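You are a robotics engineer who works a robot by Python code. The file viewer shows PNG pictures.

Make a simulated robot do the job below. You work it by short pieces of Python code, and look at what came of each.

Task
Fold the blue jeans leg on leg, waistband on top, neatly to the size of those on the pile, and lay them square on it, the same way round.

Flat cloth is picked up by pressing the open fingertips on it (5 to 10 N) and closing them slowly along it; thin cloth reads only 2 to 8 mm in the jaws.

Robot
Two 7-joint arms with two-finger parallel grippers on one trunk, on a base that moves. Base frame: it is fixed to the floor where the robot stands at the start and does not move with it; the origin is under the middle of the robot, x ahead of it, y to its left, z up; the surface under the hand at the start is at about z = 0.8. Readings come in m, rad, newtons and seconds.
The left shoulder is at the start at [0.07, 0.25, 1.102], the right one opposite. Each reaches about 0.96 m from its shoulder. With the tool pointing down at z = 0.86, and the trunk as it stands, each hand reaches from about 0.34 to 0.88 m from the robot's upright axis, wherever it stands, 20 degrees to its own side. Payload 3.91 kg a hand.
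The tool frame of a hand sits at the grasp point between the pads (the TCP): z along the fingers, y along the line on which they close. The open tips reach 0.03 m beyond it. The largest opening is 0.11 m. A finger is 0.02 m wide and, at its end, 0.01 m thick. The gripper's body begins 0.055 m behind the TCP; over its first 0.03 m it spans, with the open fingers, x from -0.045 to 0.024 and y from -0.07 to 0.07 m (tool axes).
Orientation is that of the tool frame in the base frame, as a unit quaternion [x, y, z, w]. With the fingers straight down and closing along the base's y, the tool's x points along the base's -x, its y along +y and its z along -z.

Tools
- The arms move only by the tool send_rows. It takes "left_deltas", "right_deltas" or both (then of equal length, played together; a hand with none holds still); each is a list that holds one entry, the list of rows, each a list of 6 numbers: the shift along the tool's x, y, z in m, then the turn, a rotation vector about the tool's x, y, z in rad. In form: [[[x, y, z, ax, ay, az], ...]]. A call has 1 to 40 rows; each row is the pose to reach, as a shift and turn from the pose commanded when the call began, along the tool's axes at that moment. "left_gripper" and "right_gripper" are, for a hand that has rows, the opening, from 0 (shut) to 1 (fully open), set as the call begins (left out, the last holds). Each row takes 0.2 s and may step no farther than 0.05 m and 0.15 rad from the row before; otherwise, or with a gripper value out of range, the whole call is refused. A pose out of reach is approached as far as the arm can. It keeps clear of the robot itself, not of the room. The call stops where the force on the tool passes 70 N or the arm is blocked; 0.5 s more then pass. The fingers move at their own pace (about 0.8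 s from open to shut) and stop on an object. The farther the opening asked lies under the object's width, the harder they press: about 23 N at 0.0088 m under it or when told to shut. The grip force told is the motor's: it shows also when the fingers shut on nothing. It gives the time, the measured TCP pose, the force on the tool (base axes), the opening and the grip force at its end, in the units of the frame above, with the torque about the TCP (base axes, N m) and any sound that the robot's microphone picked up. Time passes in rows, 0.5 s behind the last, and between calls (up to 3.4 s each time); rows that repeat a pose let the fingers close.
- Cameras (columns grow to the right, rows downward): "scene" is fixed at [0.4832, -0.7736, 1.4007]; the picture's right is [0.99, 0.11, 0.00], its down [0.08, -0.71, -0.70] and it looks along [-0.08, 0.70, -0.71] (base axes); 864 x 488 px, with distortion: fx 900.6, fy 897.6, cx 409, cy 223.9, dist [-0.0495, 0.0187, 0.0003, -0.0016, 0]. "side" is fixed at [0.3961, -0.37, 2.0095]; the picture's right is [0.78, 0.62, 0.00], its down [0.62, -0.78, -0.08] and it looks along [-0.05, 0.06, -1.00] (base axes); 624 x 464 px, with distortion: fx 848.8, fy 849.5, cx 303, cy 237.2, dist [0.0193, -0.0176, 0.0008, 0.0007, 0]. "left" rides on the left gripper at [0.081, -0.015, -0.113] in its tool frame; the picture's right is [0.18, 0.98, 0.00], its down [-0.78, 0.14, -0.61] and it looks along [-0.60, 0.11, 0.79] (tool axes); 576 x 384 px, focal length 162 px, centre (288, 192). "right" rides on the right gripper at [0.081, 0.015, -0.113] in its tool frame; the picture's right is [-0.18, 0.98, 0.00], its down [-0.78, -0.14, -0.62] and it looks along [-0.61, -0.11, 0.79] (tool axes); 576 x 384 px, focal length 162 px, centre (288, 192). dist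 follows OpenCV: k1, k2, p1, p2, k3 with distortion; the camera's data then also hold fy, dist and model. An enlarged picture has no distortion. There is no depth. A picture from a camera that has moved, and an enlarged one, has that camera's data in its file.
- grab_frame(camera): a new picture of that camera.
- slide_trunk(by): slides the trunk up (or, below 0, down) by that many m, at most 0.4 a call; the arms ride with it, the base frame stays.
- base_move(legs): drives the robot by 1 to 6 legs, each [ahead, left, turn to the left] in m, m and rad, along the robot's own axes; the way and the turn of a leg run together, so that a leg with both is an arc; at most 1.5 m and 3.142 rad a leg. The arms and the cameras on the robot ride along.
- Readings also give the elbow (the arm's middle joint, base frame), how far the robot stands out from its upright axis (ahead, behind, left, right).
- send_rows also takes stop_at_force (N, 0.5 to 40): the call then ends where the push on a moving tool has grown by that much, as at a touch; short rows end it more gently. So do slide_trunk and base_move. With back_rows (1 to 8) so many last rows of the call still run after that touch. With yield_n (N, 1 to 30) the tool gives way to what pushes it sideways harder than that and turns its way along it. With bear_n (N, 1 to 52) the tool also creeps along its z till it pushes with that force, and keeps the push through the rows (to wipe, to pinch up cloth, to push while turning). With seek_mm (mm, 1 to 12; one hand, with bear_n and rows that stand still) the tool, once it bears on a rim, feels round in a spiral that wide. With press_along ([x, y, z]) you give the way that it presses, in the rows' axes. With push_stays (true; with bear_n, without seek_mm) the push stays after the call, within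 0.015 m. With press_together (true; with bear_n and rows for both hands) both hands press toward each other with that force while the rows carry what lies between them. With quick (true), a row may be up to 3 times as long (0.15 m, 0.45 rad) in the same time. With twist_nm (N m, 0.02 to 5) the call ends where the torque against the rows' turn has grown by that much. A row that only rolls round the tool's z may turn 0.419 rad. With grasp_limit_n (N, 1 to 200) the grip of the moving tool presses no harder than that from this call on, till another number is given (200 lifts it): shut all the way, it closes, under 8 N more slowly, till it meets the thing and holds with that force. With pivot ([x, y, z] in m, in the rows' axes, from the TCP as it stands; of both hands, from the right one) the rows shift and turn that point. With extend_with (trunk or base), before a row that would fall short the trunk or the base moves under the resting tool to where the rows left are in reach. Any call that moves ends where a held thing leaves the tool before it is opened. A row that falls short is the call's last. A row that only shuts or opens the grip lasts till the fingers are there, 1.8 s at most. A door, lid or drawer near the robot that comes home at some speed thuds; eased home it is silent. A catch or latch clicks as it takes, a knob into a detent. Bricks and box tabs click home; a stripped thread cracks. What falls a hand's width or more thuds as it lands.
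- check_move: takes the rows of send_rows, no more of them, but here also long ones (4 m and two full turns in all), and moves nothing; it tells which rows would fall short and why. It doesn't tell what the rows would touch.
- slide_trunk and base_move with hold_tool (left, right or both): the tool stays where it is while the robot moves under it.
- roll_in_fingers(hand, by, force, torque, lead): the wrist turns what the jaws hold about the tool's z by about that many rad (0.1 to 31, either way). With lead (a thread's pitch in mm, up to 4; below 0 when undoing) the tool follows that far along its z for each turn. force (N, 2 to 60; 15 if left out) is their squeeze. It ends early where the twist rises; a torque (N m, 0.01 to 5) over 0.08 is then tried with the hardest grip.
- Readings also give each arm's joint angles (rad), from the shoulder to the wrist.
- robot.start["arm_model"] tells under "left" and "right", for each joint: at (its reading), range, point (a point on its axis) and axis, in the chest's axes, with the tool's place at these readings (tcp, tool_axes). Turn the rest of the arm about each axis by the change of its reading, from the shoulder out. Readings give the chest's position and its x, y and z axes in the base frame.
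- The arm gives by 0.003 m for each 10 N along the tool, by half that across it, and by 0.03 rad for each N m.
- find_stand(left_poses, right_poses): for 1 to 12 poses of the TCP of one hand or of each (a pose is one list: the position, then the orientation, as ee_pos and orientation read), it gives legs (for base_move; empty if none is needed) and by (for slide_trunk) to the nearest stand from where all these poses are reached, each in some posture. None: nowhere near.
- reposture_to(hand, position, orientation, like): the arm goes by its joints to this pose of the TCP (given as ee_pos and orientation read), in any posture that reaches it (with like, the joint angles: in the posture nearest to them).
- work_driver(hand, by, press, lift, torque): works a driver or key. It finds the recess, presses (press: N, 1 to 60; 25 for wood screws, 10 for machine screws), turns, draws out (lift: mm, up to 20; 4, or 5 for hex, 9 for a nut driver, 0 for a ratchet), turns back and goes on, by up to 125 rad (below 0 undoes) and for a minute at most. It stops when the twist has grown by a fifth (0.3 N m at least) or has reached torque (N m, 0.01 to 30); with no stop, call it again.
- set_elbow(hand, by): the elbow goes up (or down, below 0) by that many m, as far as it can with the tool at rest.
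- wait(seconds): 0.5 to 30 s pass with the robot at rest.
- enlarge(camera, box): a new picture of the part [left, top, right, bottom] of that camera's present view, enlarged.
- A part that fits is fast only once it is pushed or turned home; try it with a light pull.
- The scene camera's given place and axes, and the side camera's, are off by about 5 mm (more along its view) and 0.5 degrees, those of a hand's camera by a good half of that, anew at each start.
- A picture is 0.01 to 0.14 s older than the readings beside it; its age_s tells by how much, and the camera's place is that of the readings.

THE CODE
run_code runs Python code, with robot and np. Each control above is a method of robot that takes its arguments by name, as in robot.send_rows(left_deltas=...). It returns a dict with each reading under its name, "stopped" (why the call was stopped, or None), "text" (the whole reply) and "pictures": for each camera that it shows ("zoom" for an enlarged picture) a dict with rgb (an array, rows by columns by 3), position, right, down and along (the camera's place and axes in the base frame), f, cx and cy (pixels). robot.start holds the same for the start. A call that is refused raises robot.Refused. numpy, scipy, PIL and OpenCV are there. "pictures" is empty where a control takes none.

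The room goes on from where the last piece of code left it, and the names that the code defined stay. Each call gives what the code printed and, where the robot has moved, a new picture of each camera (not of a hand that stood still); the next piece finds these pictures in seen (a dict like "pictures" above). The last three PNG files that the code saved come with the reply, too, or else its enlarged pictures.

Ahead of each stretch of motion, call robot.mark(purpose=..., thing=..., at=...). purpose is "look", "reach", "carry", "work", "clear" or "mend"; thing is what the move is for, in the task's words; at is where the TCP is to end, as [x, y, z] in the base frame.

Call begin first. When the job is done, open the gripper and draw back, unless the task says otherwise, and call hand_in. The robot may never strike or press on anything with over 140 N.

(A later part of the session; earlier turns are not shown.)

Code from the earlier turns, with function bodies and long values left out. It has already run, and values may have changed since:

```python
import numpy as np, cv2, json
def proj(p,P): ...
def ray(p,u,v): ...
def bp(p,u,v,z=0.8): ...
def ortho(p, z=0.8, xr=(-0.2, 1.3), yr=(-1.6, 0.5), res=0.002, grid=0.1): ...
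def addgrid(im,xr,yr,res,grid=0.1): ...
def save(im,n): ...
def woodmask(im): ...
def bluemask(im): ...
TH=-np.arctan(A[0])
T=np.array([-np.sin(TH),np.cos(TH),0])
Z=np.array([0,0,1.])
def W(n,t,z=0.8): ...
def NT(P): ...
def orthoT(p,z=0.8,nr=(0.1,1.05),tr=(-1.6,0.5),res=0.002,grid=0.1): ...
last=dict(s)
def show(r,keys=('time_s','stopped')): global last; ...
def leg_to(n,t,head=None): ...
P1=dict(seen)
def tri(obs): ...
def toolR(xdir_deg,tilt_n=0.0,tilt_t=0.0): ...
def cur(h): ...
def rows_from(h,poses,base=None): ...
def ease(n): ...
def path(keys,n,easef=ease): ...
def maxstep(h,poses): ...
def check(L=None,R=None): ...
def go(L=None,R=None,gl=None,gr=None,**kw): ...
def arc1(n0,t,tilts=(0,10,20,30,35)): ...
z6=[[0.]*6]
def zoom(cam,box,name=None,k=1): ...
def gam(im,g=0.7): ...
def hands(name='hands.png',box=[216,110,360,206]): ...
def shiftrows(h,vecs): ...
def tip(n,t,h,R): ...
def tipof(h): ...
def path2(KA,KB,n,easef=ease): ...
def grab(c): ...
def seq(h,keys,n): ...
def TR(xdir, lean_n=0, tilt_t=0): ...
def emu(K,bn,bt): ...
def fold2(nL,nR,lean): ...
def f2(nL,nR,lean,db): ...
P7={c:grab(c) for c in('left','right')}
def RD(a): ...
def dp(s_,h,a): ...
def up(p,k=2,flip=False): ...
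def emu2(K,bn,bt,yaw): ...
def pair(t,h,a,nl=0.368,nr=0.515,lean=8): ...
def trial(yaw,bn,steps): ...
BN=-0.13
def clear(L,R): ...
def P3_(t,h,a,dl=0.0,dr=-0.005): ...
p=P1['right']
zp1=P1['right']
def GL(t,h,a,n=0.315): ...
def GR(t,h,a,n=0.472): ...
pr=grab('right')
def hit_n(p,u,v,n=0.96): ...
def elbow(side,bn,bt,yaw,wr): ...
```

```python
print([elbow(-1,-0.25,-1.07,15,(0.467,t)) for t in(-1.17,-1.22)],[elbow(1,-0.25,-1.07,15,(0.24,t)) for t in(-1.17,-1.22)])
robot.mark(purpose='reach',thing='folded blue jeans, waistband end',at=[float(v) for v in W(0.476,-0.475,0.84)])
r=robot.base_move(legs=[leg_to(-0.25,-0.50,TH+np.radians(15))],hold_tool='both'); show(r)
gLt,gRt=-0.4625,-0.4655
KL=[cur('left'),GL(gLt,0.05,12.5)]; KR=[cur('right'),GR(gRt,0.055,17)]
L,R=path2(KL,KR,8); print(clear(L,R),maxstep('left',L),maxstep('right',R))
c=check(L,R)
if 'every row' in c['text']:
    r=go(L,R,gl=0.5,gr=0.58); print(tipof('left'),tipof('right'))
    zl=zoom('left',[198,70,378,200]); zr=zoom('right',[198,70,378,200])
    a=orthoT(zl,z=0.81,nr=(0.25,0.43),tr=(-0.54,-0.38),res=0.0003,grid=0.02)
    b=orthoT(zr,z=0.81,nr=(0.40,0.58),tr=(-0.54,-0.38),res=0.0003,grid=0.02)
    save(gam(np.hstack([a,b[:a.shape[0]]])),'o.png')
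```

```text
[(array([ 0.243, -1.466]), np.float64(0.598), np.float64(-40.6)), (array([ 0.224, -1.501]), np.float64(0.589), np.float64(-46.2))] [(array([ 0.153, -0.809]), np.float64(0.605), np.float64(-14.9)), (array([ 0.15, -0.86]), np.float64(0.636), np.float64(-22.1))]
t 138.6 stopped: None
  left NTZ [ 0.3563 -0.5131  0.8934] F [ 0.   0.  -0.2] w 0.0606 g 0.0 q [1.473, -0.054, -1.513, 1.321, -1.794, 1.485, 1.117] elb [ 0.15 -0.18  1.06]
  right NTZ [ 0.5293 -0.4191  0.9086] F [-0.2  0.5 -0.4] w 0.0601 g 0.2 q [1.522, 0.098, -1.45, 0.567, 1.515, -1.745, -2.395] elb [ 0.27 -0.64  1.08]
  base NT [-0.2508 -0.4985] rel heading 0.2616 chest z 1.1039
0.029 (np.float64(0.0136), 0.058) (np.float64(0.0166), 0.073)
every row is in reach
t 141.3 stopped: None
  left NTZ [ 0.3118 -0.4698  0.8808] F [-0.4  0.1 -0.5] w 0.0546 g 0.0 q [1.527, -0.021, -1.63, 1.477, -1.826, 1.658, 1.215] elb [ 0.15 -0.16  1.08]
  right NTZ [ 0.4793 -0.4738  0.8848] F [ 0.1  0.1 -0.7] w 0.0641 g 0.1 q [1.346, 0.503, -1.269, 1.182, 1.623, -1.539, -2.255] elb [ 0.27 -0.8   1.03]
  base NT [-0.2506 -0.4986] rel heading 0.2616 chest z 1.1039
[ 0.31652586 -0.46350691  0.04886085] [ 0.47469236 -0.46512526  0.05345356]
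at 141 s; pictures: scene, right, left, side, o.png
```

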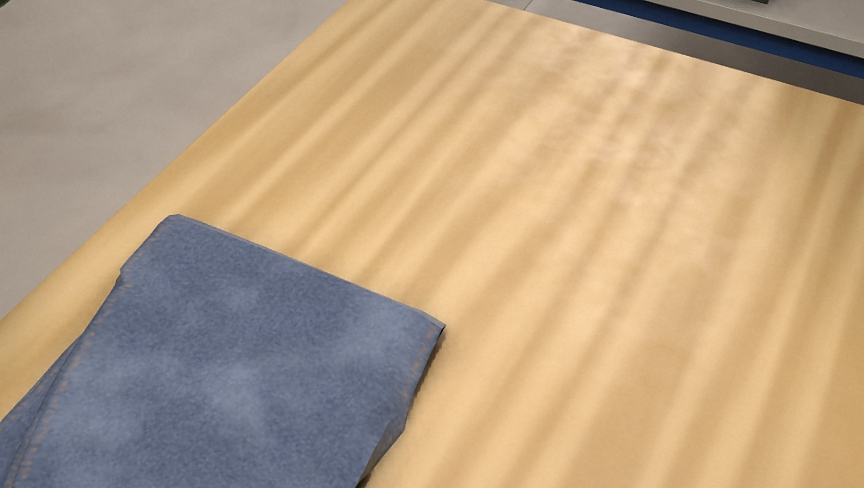

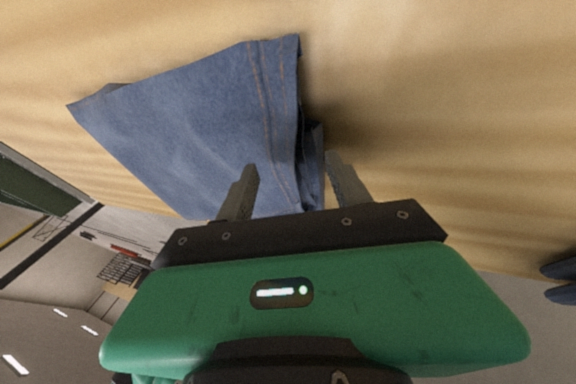

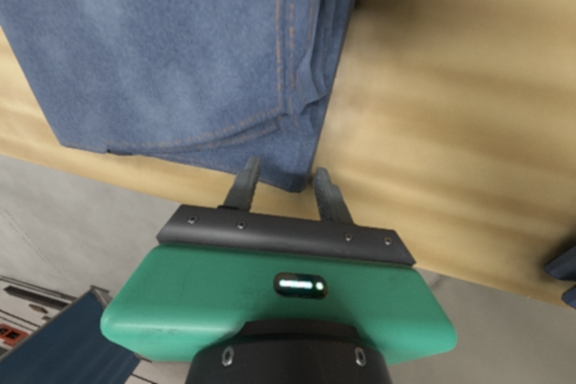

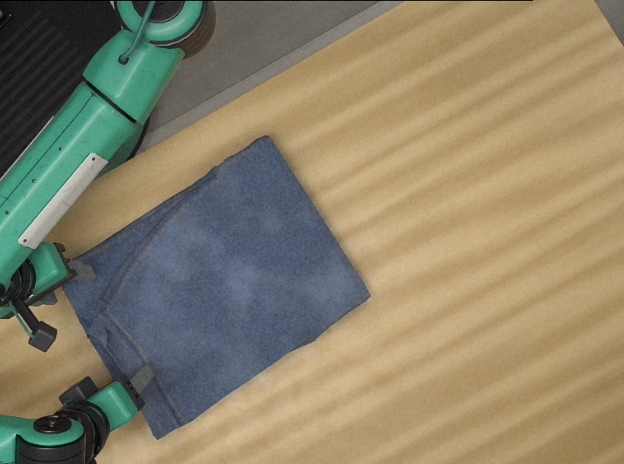

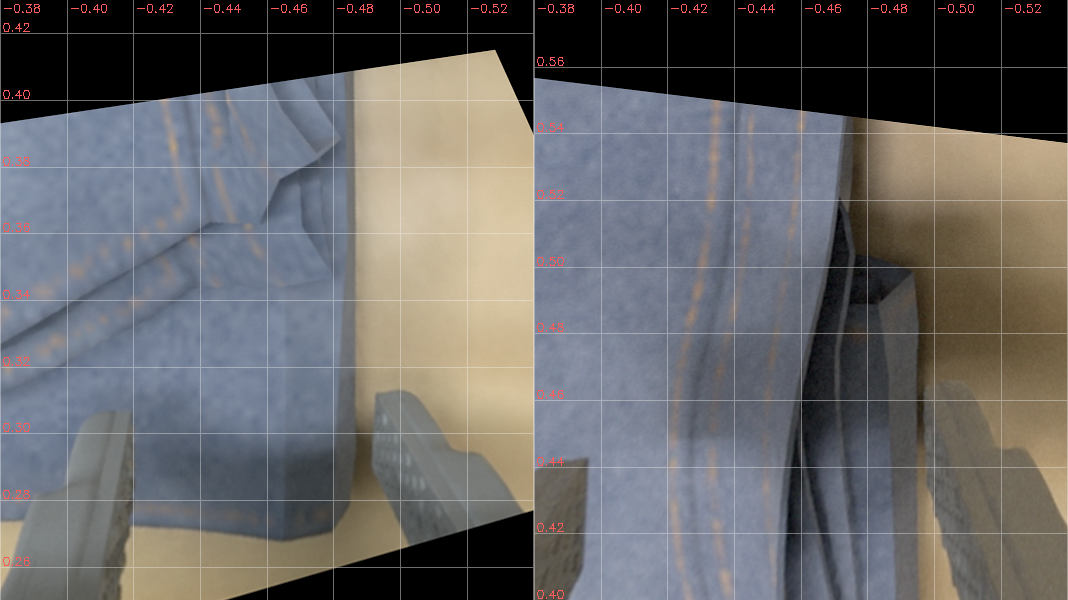

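```python
L,R=path2([cur('left'),GL(-0.4615,0.035,11.5,0.313),GL(-0.4615,0.012,11.5,0.313)],[cur('right'),GR(-0.467,0.04,15.5),GR(-0.467,0.016,15.5)],6)
r=go(L,R,gl=0.545,gr=0.636)
m0={h:(NT(last[h+'_moment']),NT(last[h+'_force'])) for h in('left','right')}
r=robot.send_rows(left_deltas=[z6*6],right_deltas=[z6*6],bear_n=8); show(r); print(tipof('left'),tipof('right'))
for h in m0:
    M=NT(last[h+'_moment'])-m0[h][0]; F=NT(last[h+'_force'])-m0[h][1]; print(h,'load at t from tip centre',round((M[0]-0.029*F[1])/F[2]-(tipof(h)[1]-NT(cur(h)[0])[1]),4))
hands(box=[198,100,378,220]);
```

```text
t 142.8 stopped: None
  left NTZ [ 0.3082 -0.4667  0.8441] F [-0.3  0.1  0.2] w 0.0596 g 0.0 q [1.477, -0.01, -1.667, 1.48, -1.866, 1.609, 1.227] elb [ 0.14 -0.16  1.06]
  right NTZ [ 0.4764 -0.4749  0.8477] F [ 0.2 -0.  -0.4] w 0.0701 g 0.1 q [1.312, 0.496, -1.309, 1.168, 1.607, -1.501, -2.267] elb [ 0.27 -0.8   1.02]
  base NT [-0.2506 -0.4986] rel heading 0.2616 chest z 1.1045
t 144.2 stopped: None
  left NTZ [ 0.3095 -0.4667  0.8393] F [-1.2 -0.2  8.1] w 0.0593 g 0.0 q [1.468, -0.009, -1.67, 1.475, -1.873, 1.595, 1.222] elb [ 0.14 -0.16  1.06]
  right NTZ [ 0.4756 -0.4735  0.8425] F [ 2.  -2.3  7.7] w 0.0701 g 0.1 q [1.306, 0.489, -1.312, 1.162, 1.595, -1.494, -2.267] elb [ 0.27 -0.8   1.01]
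  base NT [-0.2506 -0.4986] rel heading 0.2616 chest z 1.1045
[ 0.31419532 -0.46080355  0.00725418] [ 0.47089019 -0.46580696  0.01088817]
left load at t from tip centre -0.0322
right load at t from tip centre -0.0402
at 144 s; pictures: scene, right, left, side, hands.png
```

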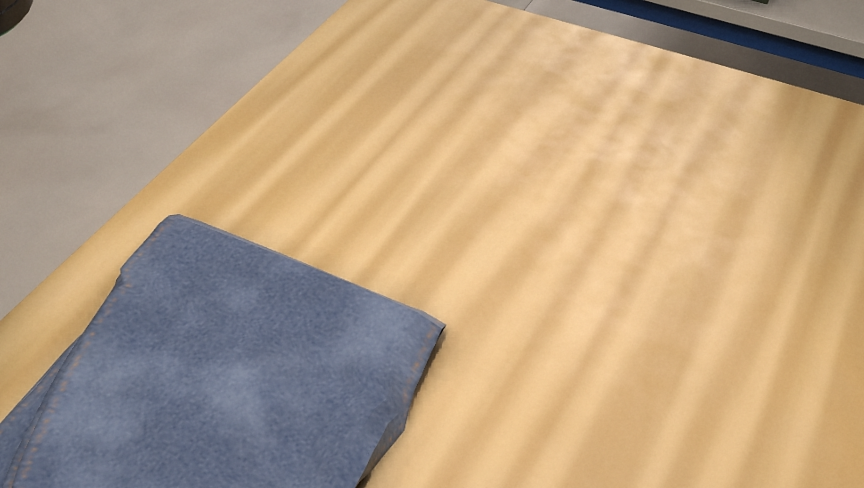

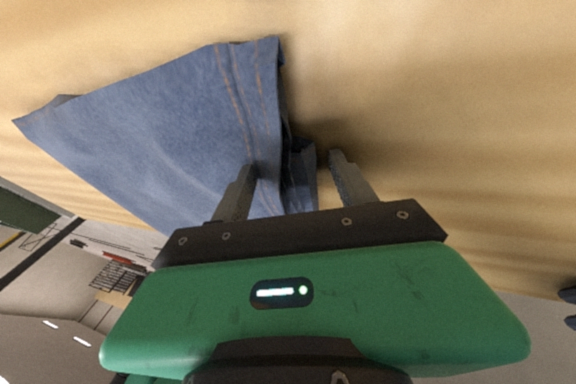

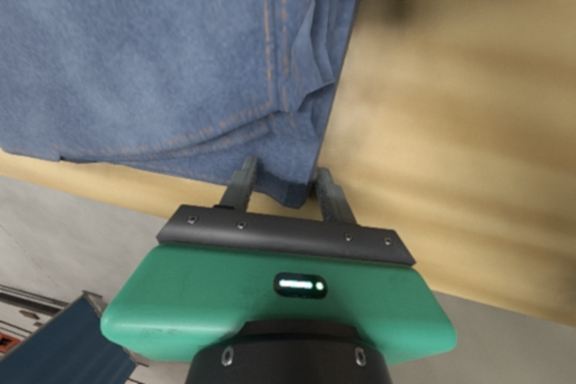

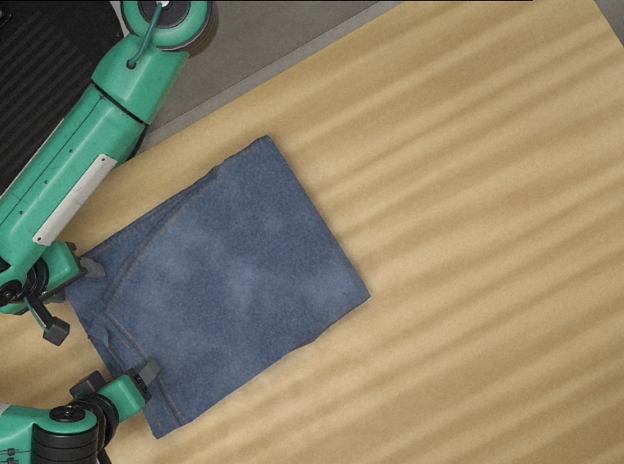

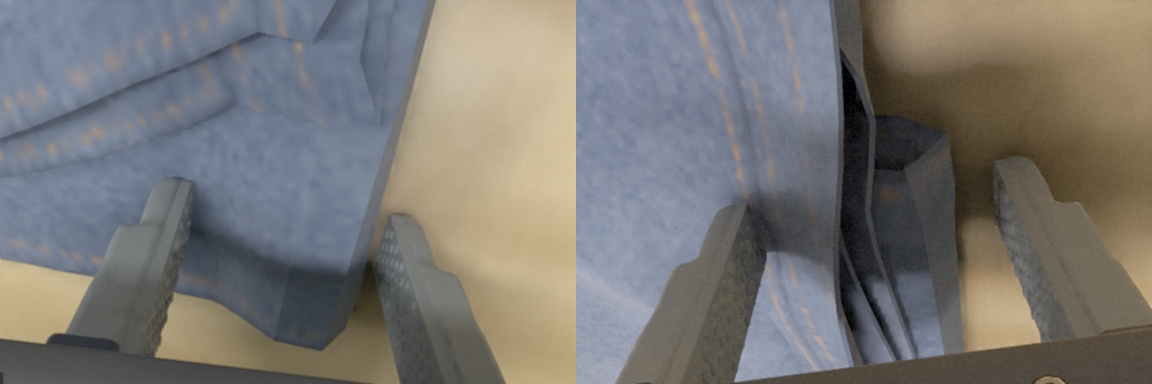

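```python
robot.mark(purpose='work',thing='folded blue jeans: pinch up all layers',at=[float(v) for v in W(0.476,-0.455,0.845)])
u=np.clip(np.arange(1,12)/10,0,1)
r=robot.send_rows(left_deltas=[shiftrows('left',[(T*0.016+Z*0.001)*x for x in u])],right_deltas=[shiftrows('right',[(T*0.016+Z*0.001)*x for x in u])],left_gripper=0,right_gripper=0,bear_n=8,grasp_limit_n=7.5); show(r); print(tipof('left'),tipof('right'))
hands(box=[198,100,378,220]);
```

```text
t 148.2 stopped: None
  left NTZ [ 0.31   -0.4494  0.8376] F [ 0.6 -1.4  6.3] w 0.0275 g 4.6 q [1.47, 0.028, -1.676, 1.497, -1.876, 1.593, 1.215] elb [ 0.14 -0.15  1.06]
  right NTZ [ 0.4744 -0.4556  0.8398] F [-1.  -1.9  6.5] w 0.034 g 5.4 q [1.3, 0.454, -1.306, 1.138, 1.59, -1.487, -2.26] elb [ 0.27 -0.78  1.01]
  base NT [-0.2505 -0.4985] rel heading 0.2616 chest z 1.1045
[ 0.31475864 -0.44342196  0.00558601] [ 0.46967255 -0.44763348  0.00828227]
at 149 s; pictures: scene, right, left, side, hands.png
```

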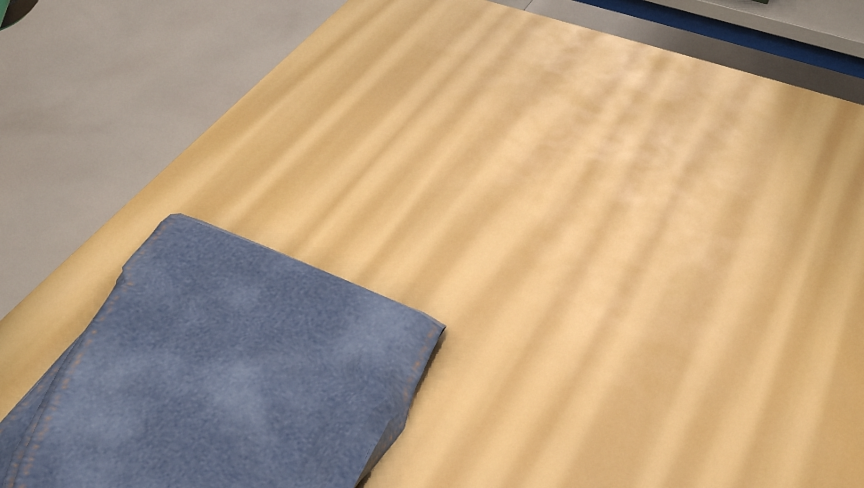

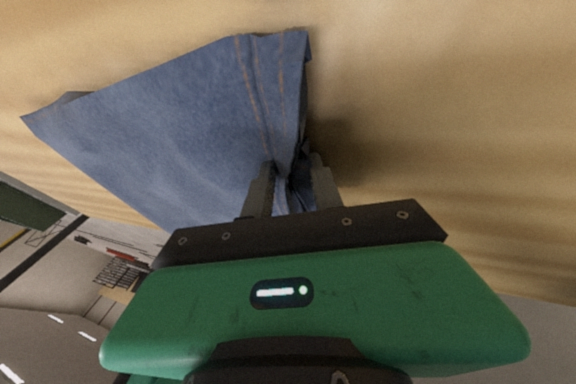

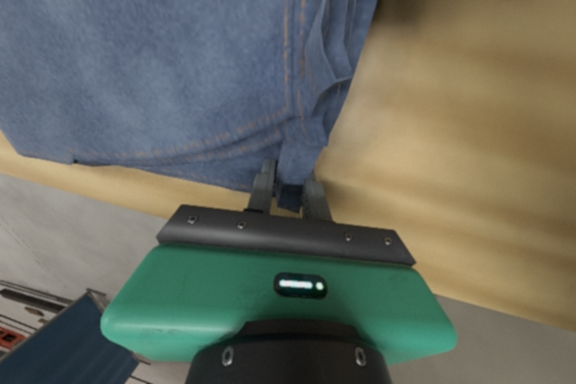

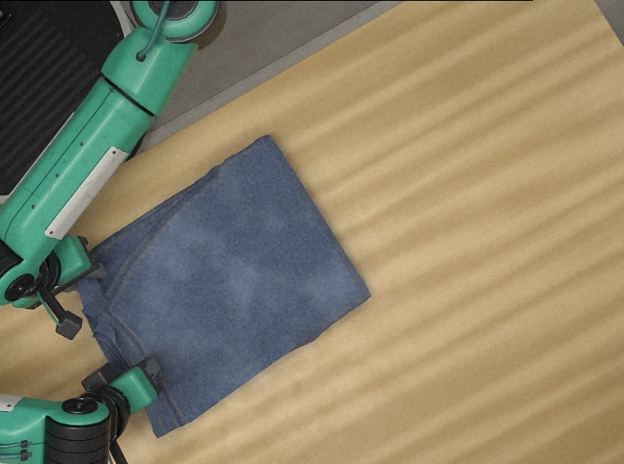

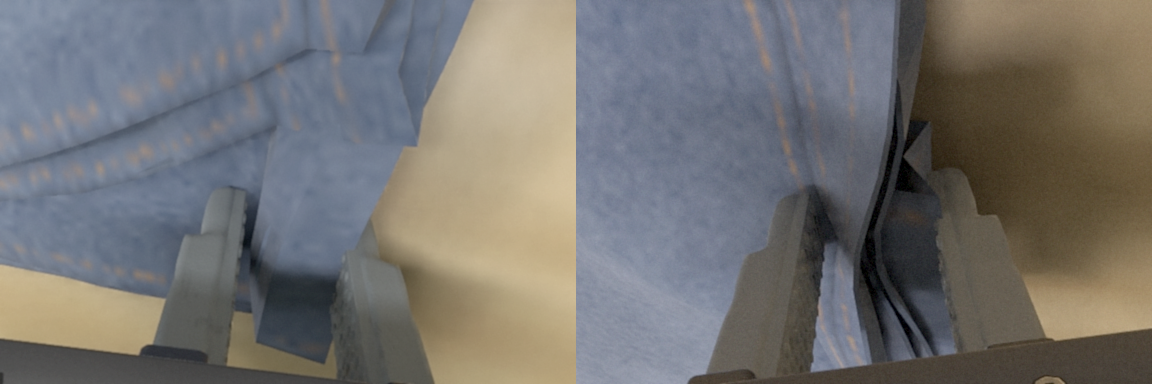

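```python
sh=[T*d for d in (0.003,0.005)]
r=robot.send_rows(left_deltas=[shiftrows('left',sh)],right_deltas=[shiftrows('right',sh)],left_gripper=0.1,right_gripper=0.1,bear_n=6,grasp_limit_n=200); show(r)
r=robot.send_rows(left_deltas=[z6],right_deltas=[z6],left_gripper=0,right_gripper=0); show(r); print(tipof('left'),tipof('right'))
hands(box=[198,100,378,220]);
```

```text
t 151.8 stopped: None
  left NTZ [ 0.3103 -0.4452  0.84  ] F [ 1.2 -3.7  7.6] w 0.0155 g 11.4 q [1.471, 0.038, -1.67, 1.504, -1.873, 1.592, 1.21] elb [ 0.14 -0.14  1.06]
  right NTZ [ 0.4742 -0.4512  0.8429] F [-2.4 -1.3  9.3] w 0.0179 g 19.2 q [1.304, 0.443, -1.3, 1.129, 1.59, -1.492, -2.262] elb [ 0.27 -0.78  1.01]
  base NT [-0.2506 -0.4986] rel heading 0.2616 chest z 1.1045
t 152.9 stopped: None
  left NTZ [ 0.3103 -0.4452  0.8406] F [ 0.8 -3.7  9.2] w 0.0134 g 22.9 q [1.471, 0.04, -1.67, 1.508, -1.874, 1.59, 1.208] elb [ 0.14 -0.14  1.06]
  right NTZ [ 0.4742 -0.4512  0.8429] F [-2.4 -1.2  9.1] w 0.0179 g 19.1 q [1.304, 0.443, -1.3, 1.127, 1.59, -1.492, -2.262] elb [ 0.27 -0.78  1.01]
  base NT [-0.2506 -0.4985] rel heading 0.2616 chest z 1.1046
[ 0.31511135 -0.43940752  0.00855608] [ 0.46944063 -0.44310298  0.01141763]
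at 154 s; pictures: scene, right, left, side, hands.png
```

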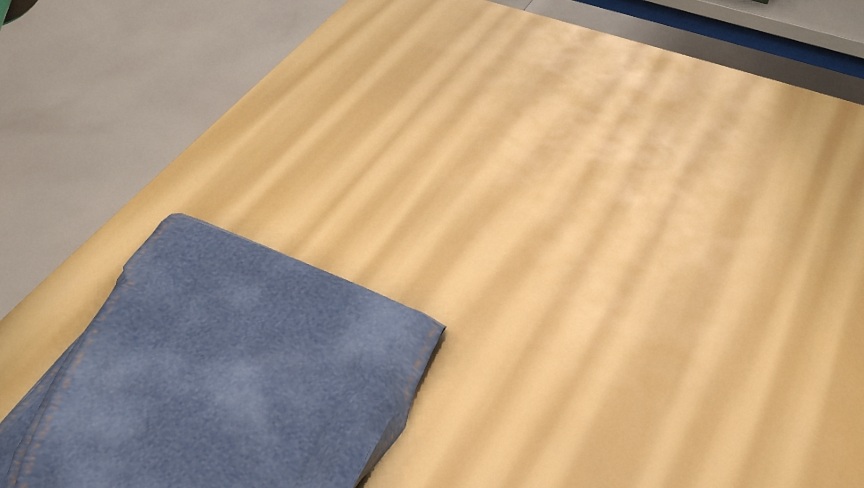

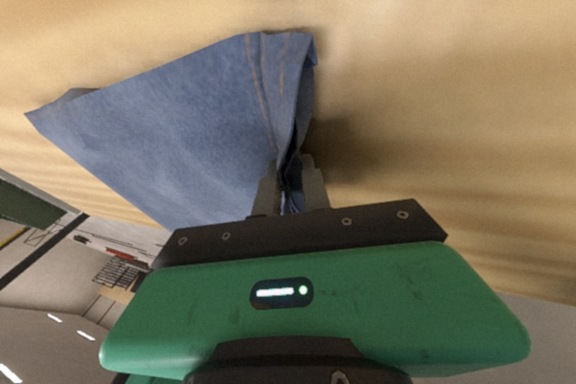

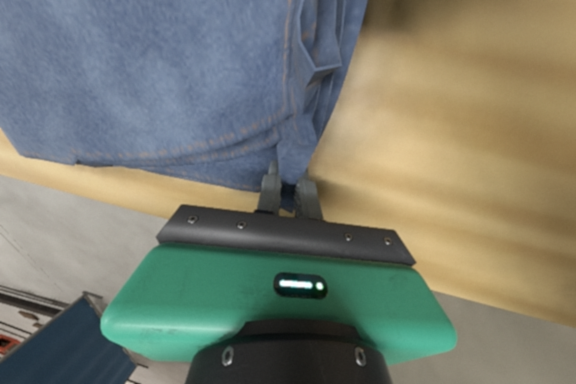

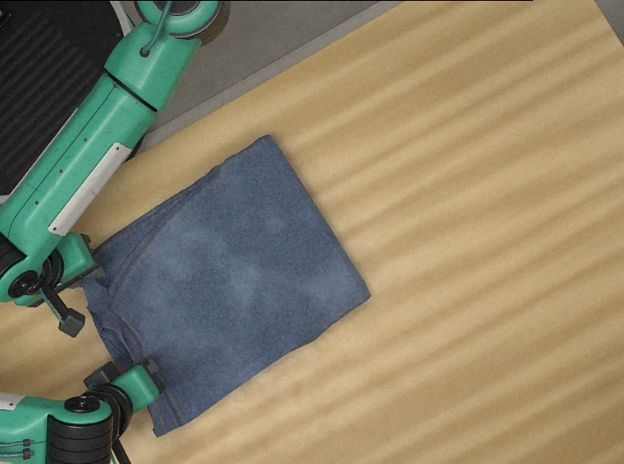

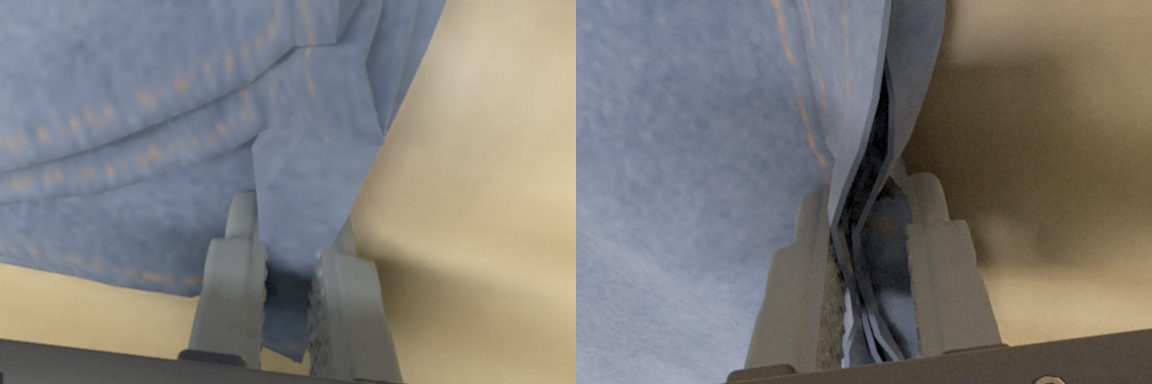

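```python
nl4,nr4=0.277,0.4315
KL=[cur('left'),GL(-0.452,0.04,15,0.305),GL(-0.52,0.125,25,nl4)]
KR=[cur('right'),GR(-0.456,0.043,18,0.4595),GR(-0.524,0.128,25,nr4)]
L,R=path2(KL,KR,12); print(clear(L,R))
robot.mark(purpose='carry',thing='folded blue jeans onto the pile',at=[float(v) for v in W(0.438,-1.13,0.90)])
c=check(L,R)
if 'every row' in c['text']:
    r=go(L,R); print(tipof('left'),tipof('right'))
    hands(box=[120,20,456,244])
```

```text
0.026
every row is in reach
t 156.9 stopped: None
  left NTZ [ 0.2734 -0.5323  0.9501] F [ 0.6  1.  -2.1] w 0.0123 g 22.0 q [1.791, -0.253, -1.758, 1.389, -1.56, 1.766, 1.3] elb [ 0.15 -0.26  1.18]
  right NTZ [ 0.4371 -0.5351  0.9535] F [-0.7  0.7 -3. ] w 0.0167 g 16.0 q [1.33, 0.724, -1.145, 1.463, 1.738, -1.559, -2.19] elb [ 0.24 -0.89  1.04]
  base NT [-0.2505 -0.4984] rel heading 0.2616 chest z 1.1039
[ 0.27792871 -0.51965387  0.12028726] [ 0.43235309 -0.52271702  0.1235714 ]
at 157 s; pictures: scene, right, left, side, hands.png
```

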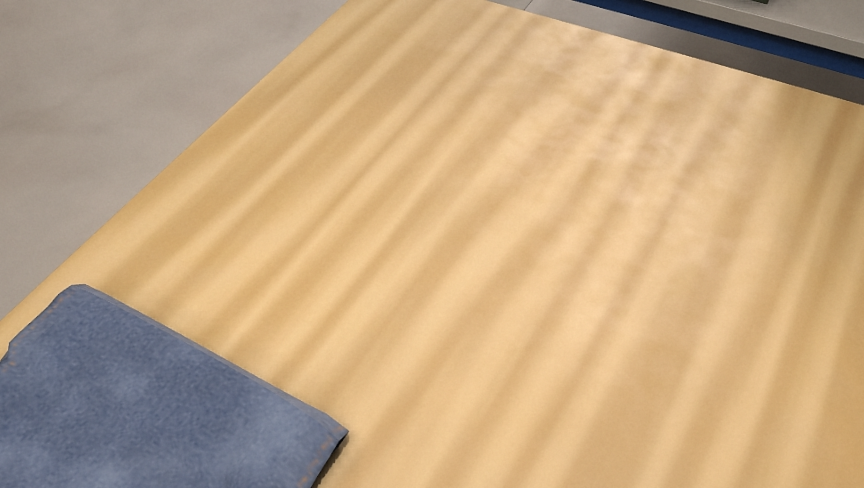

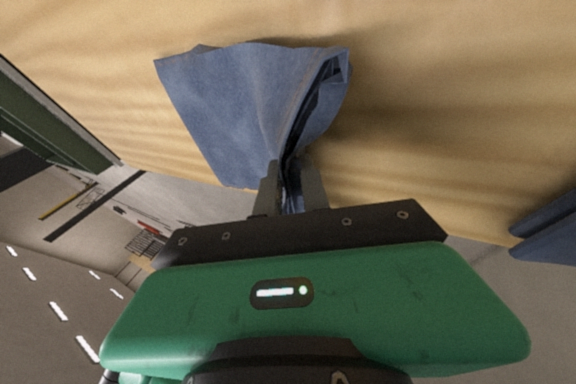

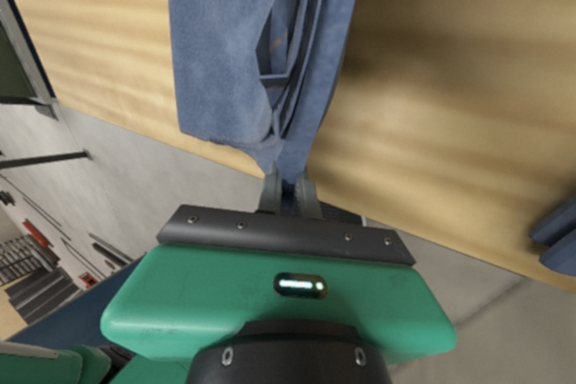

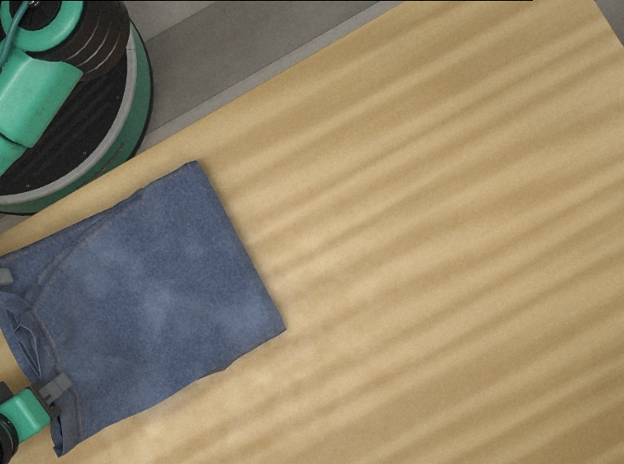

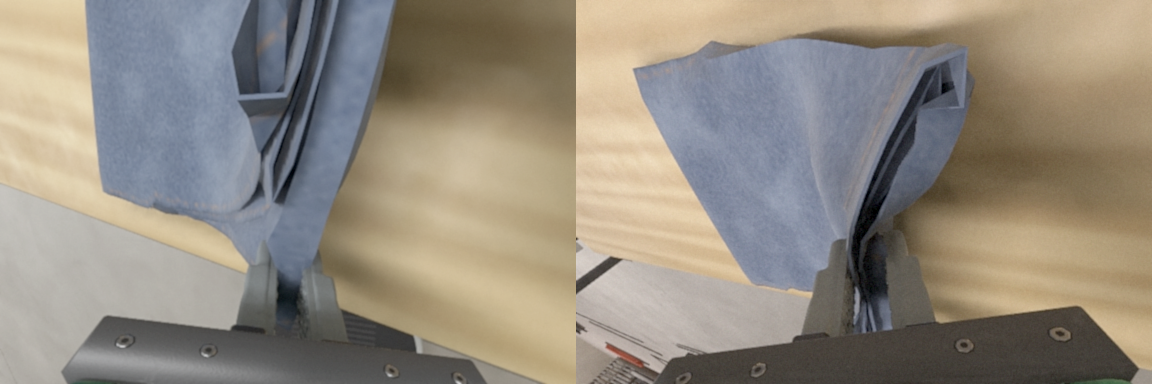

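```python
x,y,hd=last['robot x, y, heading']
r=robot.base_move(legs=[leg_to(-0.2505,-0.92,hd)]); show(r); print(tipof('left'),tipof('right'))
pl,pr=grab('left'),grab('right')
save(np.hstack([gam(pl['rgb']),gam(pr['rgb'])]),'hh.png')
kw=dict(nr=(0.15,0.62),tr=(-1.25,-0.55),res=0.0007,grid=0.05)
save(gam(np.vstack([orthoT(pr,z=0.85,**kw),orthoT(pl,z=0.85,**kw)])),'o.png')
```

```text
t 160.3 stopped: None
  left NTZ [ 0.2739 -0.9591  0.9497] F [-0.2  0.8 -1.2] w 0.0123 g 22.1 q [1.791, -0.255, -1.758, 1.388, -1.56, 1.766, 1.3] elb [ 0.15 -0.69  1.18]
  right NTZ [ 0.4377 -0.9622  0.9527] F [-0.5  1.9 -2.9] w 0.0167 g 16.3 q [1.326, 0.726, -1.143, 1.464, 1.74, -1.557, -2.19] elb [ 0.24 -1.31  1.04]
  base NT [-0.2498 -0.9232] rel heading 0.2566 chest z 1.104
[ 0.27848149 -0.94643074  0.11991374] [ 0.43307799 -0.94980485  0.1227651 ]
at 161 s; pictures: scene, right, left, side, hh.png, o.png
```

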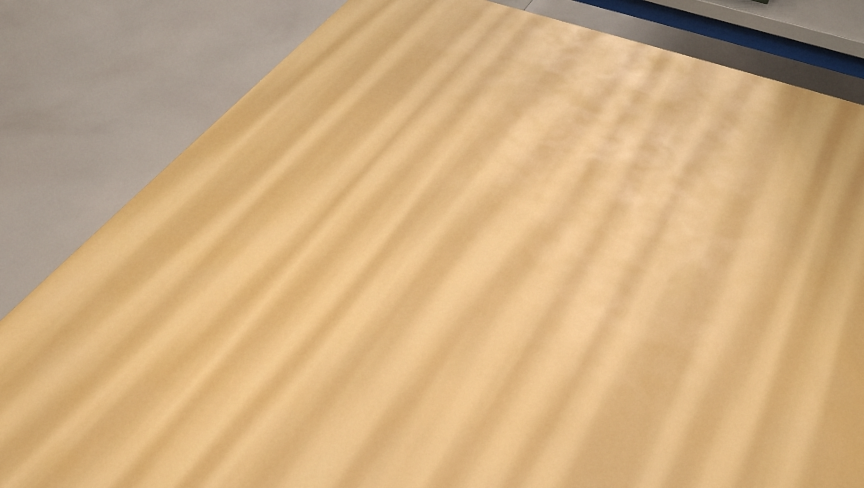

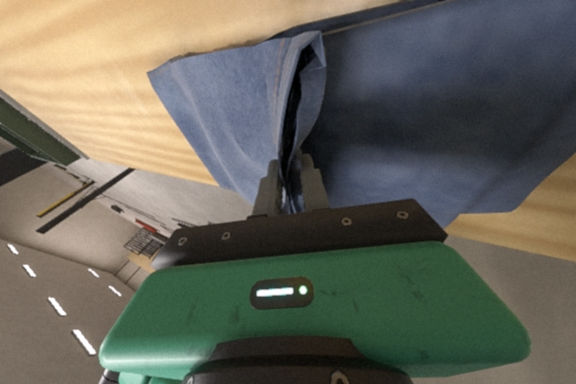

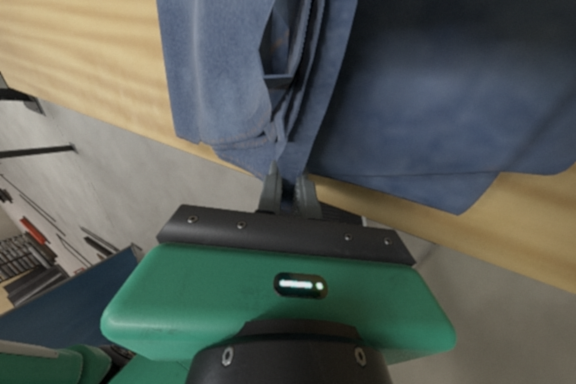

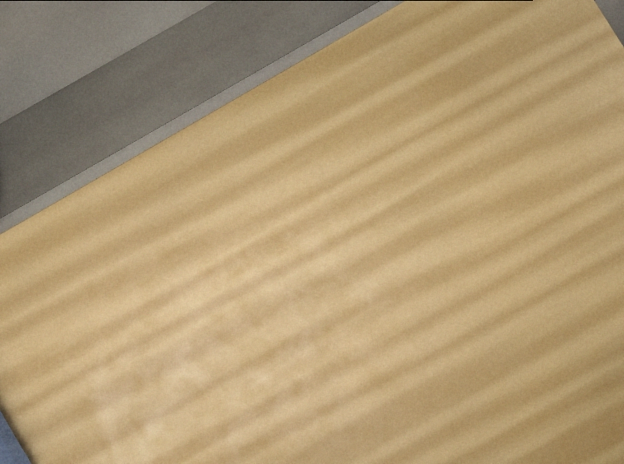

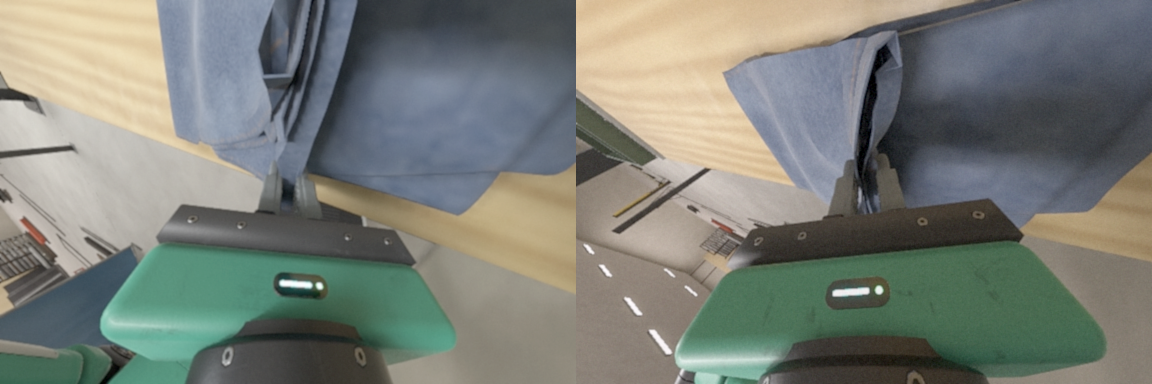

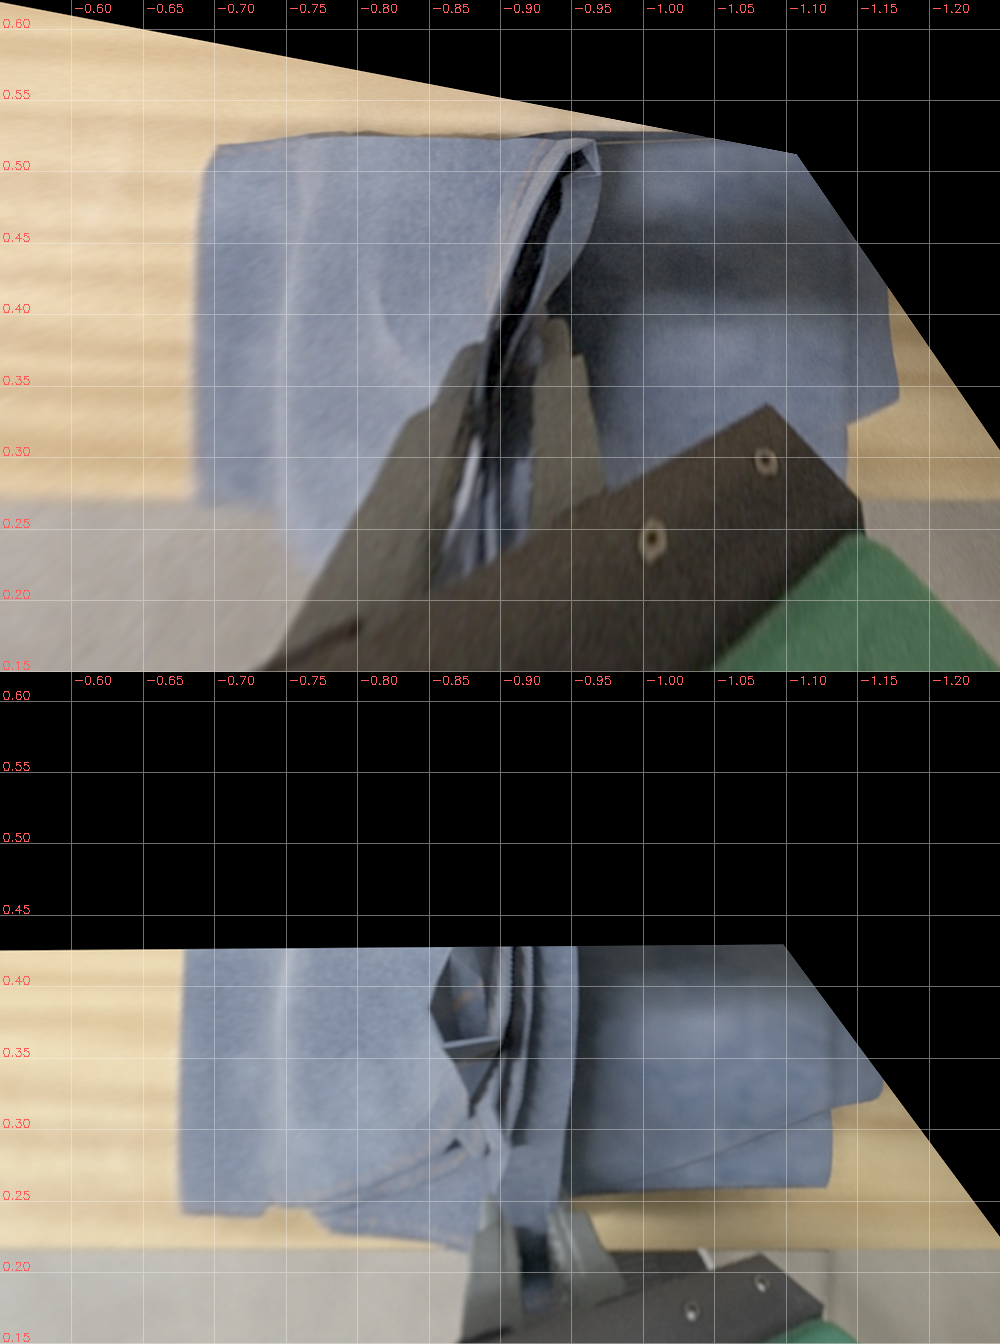

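```python
x,y,hd=last['robot x, y, heading']
r=robot.base_move(legs=[leg_to(-0.25,-1.065,hd)]); show(r); print(tipof('left'),tipof('right'))
KL=[cur('left'),GL(-1.113,0.075,16,0.280)]; KR=[cur('right'),GR(-1.117,0.078,18,0.4345)]
L,R=path2(KL,KR,7); c=check(L,R)
if 'every row' in c['text'] and r['stopped'] is None:
    r=go(L,R); print(tipof('left'),tipof('right'))
pl,pr=grab('left'),grab('right')
kw=dict(nr=(0.15,0.62),tr=(-1.25,-0.65),res=0.0007,grid=0.05)
save(gam(np.vstack([orthoT(pr,z=0.86,**kw),orthoT(pl,z=0.86,**kw)])),'o.png')
a=zoom('left',[60,20,400,240]); b=zoom('right',[20,0,380,240]); save(gam(np.hstack([a['rgb'],b['rgb']])),'hh.png')
```

```text
t 162.4 stopped: None
  left NTZ [ 0.273  -1.1058  0.9499] F [ 0.1  0.7 -1.2] w 0.0123 g 21.4 q [1.791, -0.255, -1.758, 1.388, -1.56, 1.766, 1.3] elb [ 0.15 -0.83  1.18]
  right NTZ [ 0.437  -1.1096  0.9529] F [-0.3  1.6 -2.9] w 0.0167 g 16.6 q [1.326, 0.726, -1.143, 1.464, 1.738, -1.557, -2.19] elb [ 0.24 -1.46  1.04]
  base NT [-0.249  -1.0684] rel heading 0.2536 chest z 1.1038
[ 0.27764825 -1.09310462  0.12008834] [ 0.4323257  -1.09716137  0.1229944 ]
every row is in reach
t 164.3 stopped: None
  left NTZ [ 0.2749 -1.1195  0.907 ] F [-0.3  1.2 -0.4] w 0.0122 g 21.7 q [1.703, -0.222, -1.754, 1.415, -1.613, 1.616, 1.346] elb [ 0.15 -0.82  1.15]
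  right NTZ [ 0.4398 -1.1247  0.9094] F [-1.3  3.  -0.8] w 0.0168 g 16.2 q [1.297, 0.726, -1.19, 1.449, 1.667, -1.576, -2.217] elb [ 0.24 -1.46  1.03]
  base NT [-0.249  -1.0682] rel heading 0.2536 chest z 1.1038
[ 0.279574   -1.11141309  0.07548953] [ 0.43507709 -1.11520843  0.07832959]
at 164 s; pictures: scene, right, left, side, o.png, hh.png
```

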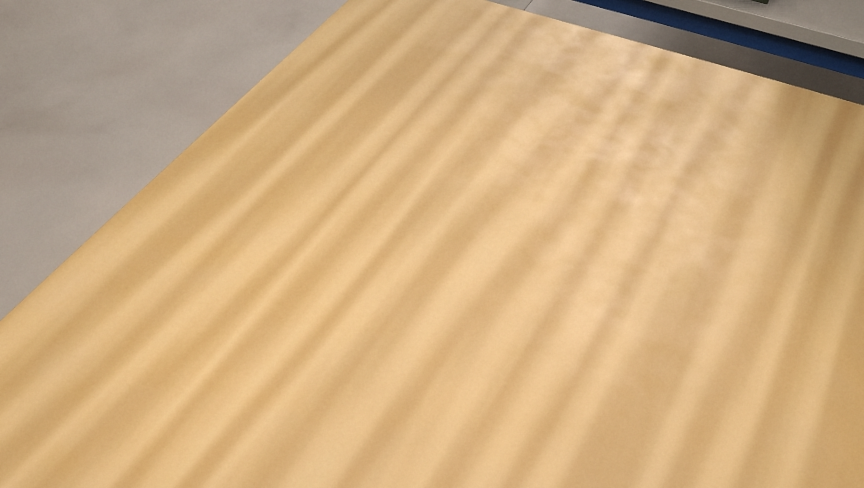

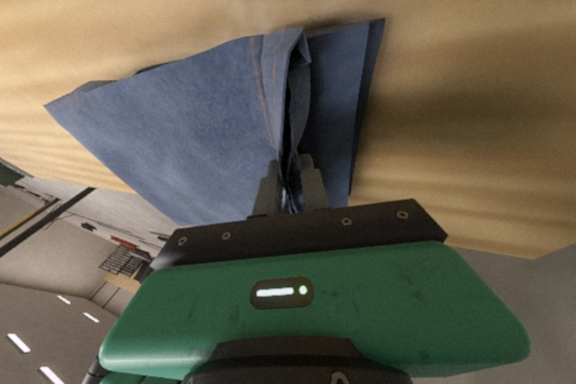

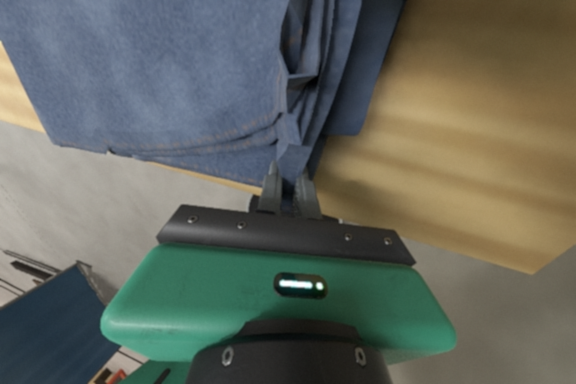

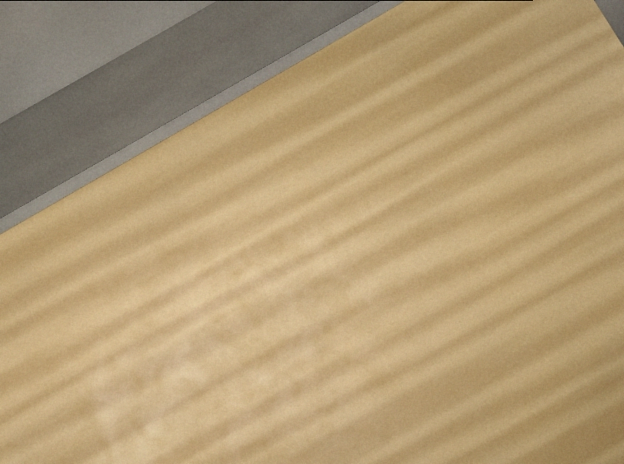

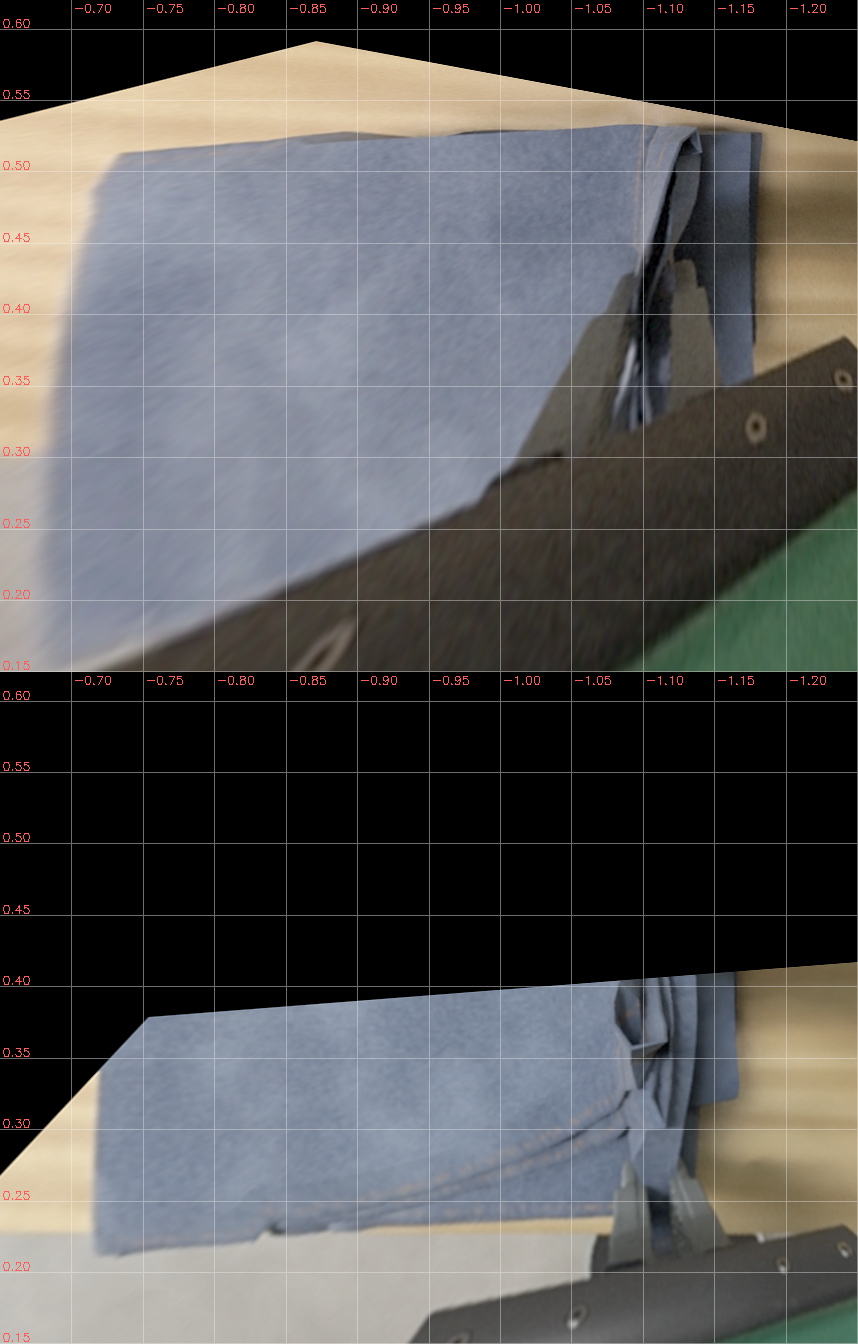

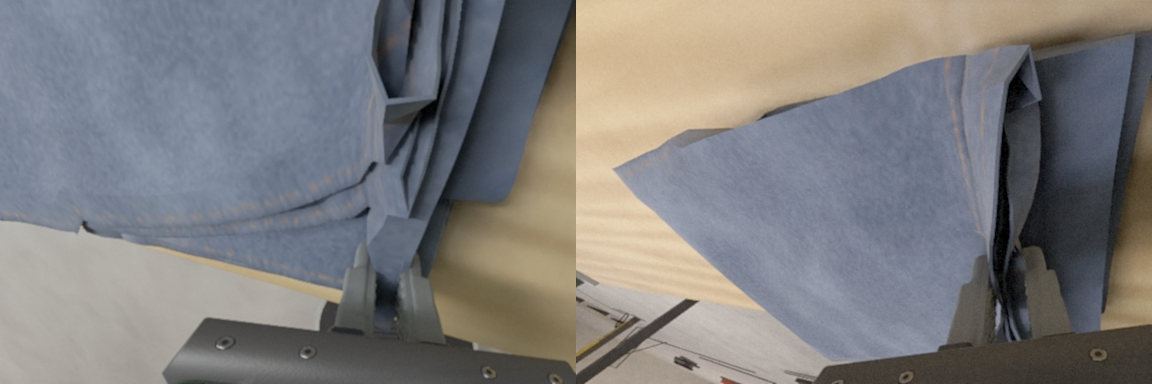

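```python
L,R=path2([cur('left'),GL(-1.117,0.061,12,0.2795)],[cur('right'),GR(-1.121,0.066,14,0.434)],4); r=go(L,R,stop_at_force=8); print(tipof('left'),tipof('right'))
robot.mark(purpose='clear',thing='folded blue jeans',at=[float(v) for v in W(0.44,-1.135,0.91)])
L,R=path2([cur('left'),GL(-1.130,0.070,4,0.2795)],[cur('right'),GR(-1.134,0.078,4,0.434)],5); r=go(L,R,gl=0.6,gr=0.64); print(tipof('left'),tipof('right'))
hands(box=[170,40,410,220])
```

```text
t 165.8 stopped: stopped in row 4 (left hand): the force on the tool changed by as much as was asked; the commanded pose now lies on the row's line, as far along as the tool got
  left NTZ [ 0.2753 -1.1225  0.8984] F [0.2 2.9 3.6] w 0.0125 g 22.2 q [1.682, -0.208, -1.751, 1.429, -1.628, 1.574, 1.36] elb [ 0.16 -0.81  1.14]
  right NTZ [ 0.4384 -1.1266  0.9034] F [0.3 4.6 2. ] w 0.017 g 17.6 q [1.306, 0.717, -1.211, 1.452, 1.632, -1.604, -2.199] elb [ 0.24 -1.46  1.03]
  base NT [-0.249  -1.0681] rel heading 0.2536 chest z 1.1038
[ 0.28008182 -1.11575234  0.06655293] [ 0.4338288  -1.11881931  0.07179303]
t 167.9 stopped: None
  left NTZ [ 0.2747 -1.133   0.9009] F [0.2 0.1 0.1] w 0.0661 g 0.0 q [1.648, -0.148, -1.696, 1.477, -1.639, 1.471, 1.374] elb [ 0.16 -0.79  1.13]
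  right NTZ [ 0.4394 -1.1378  0.9093] F [-0.1  0.5 -0.2] w 0.0706 g 0.2 q [1.379, 0.663, -1.29, 1.414, 1.559, -1.763, -2.14] elb [ 0.25 -1.44  1.05]
  base NT [-0.249  -1.0682] rel heading 0.2536 chest z 1.1038
[ 0.27930376 -1.13102484  0.06831344] [ 0.43457815 -1.13651232  0.07671492]
at 168 s; pictures: scene, right, left, side, hands.png
```

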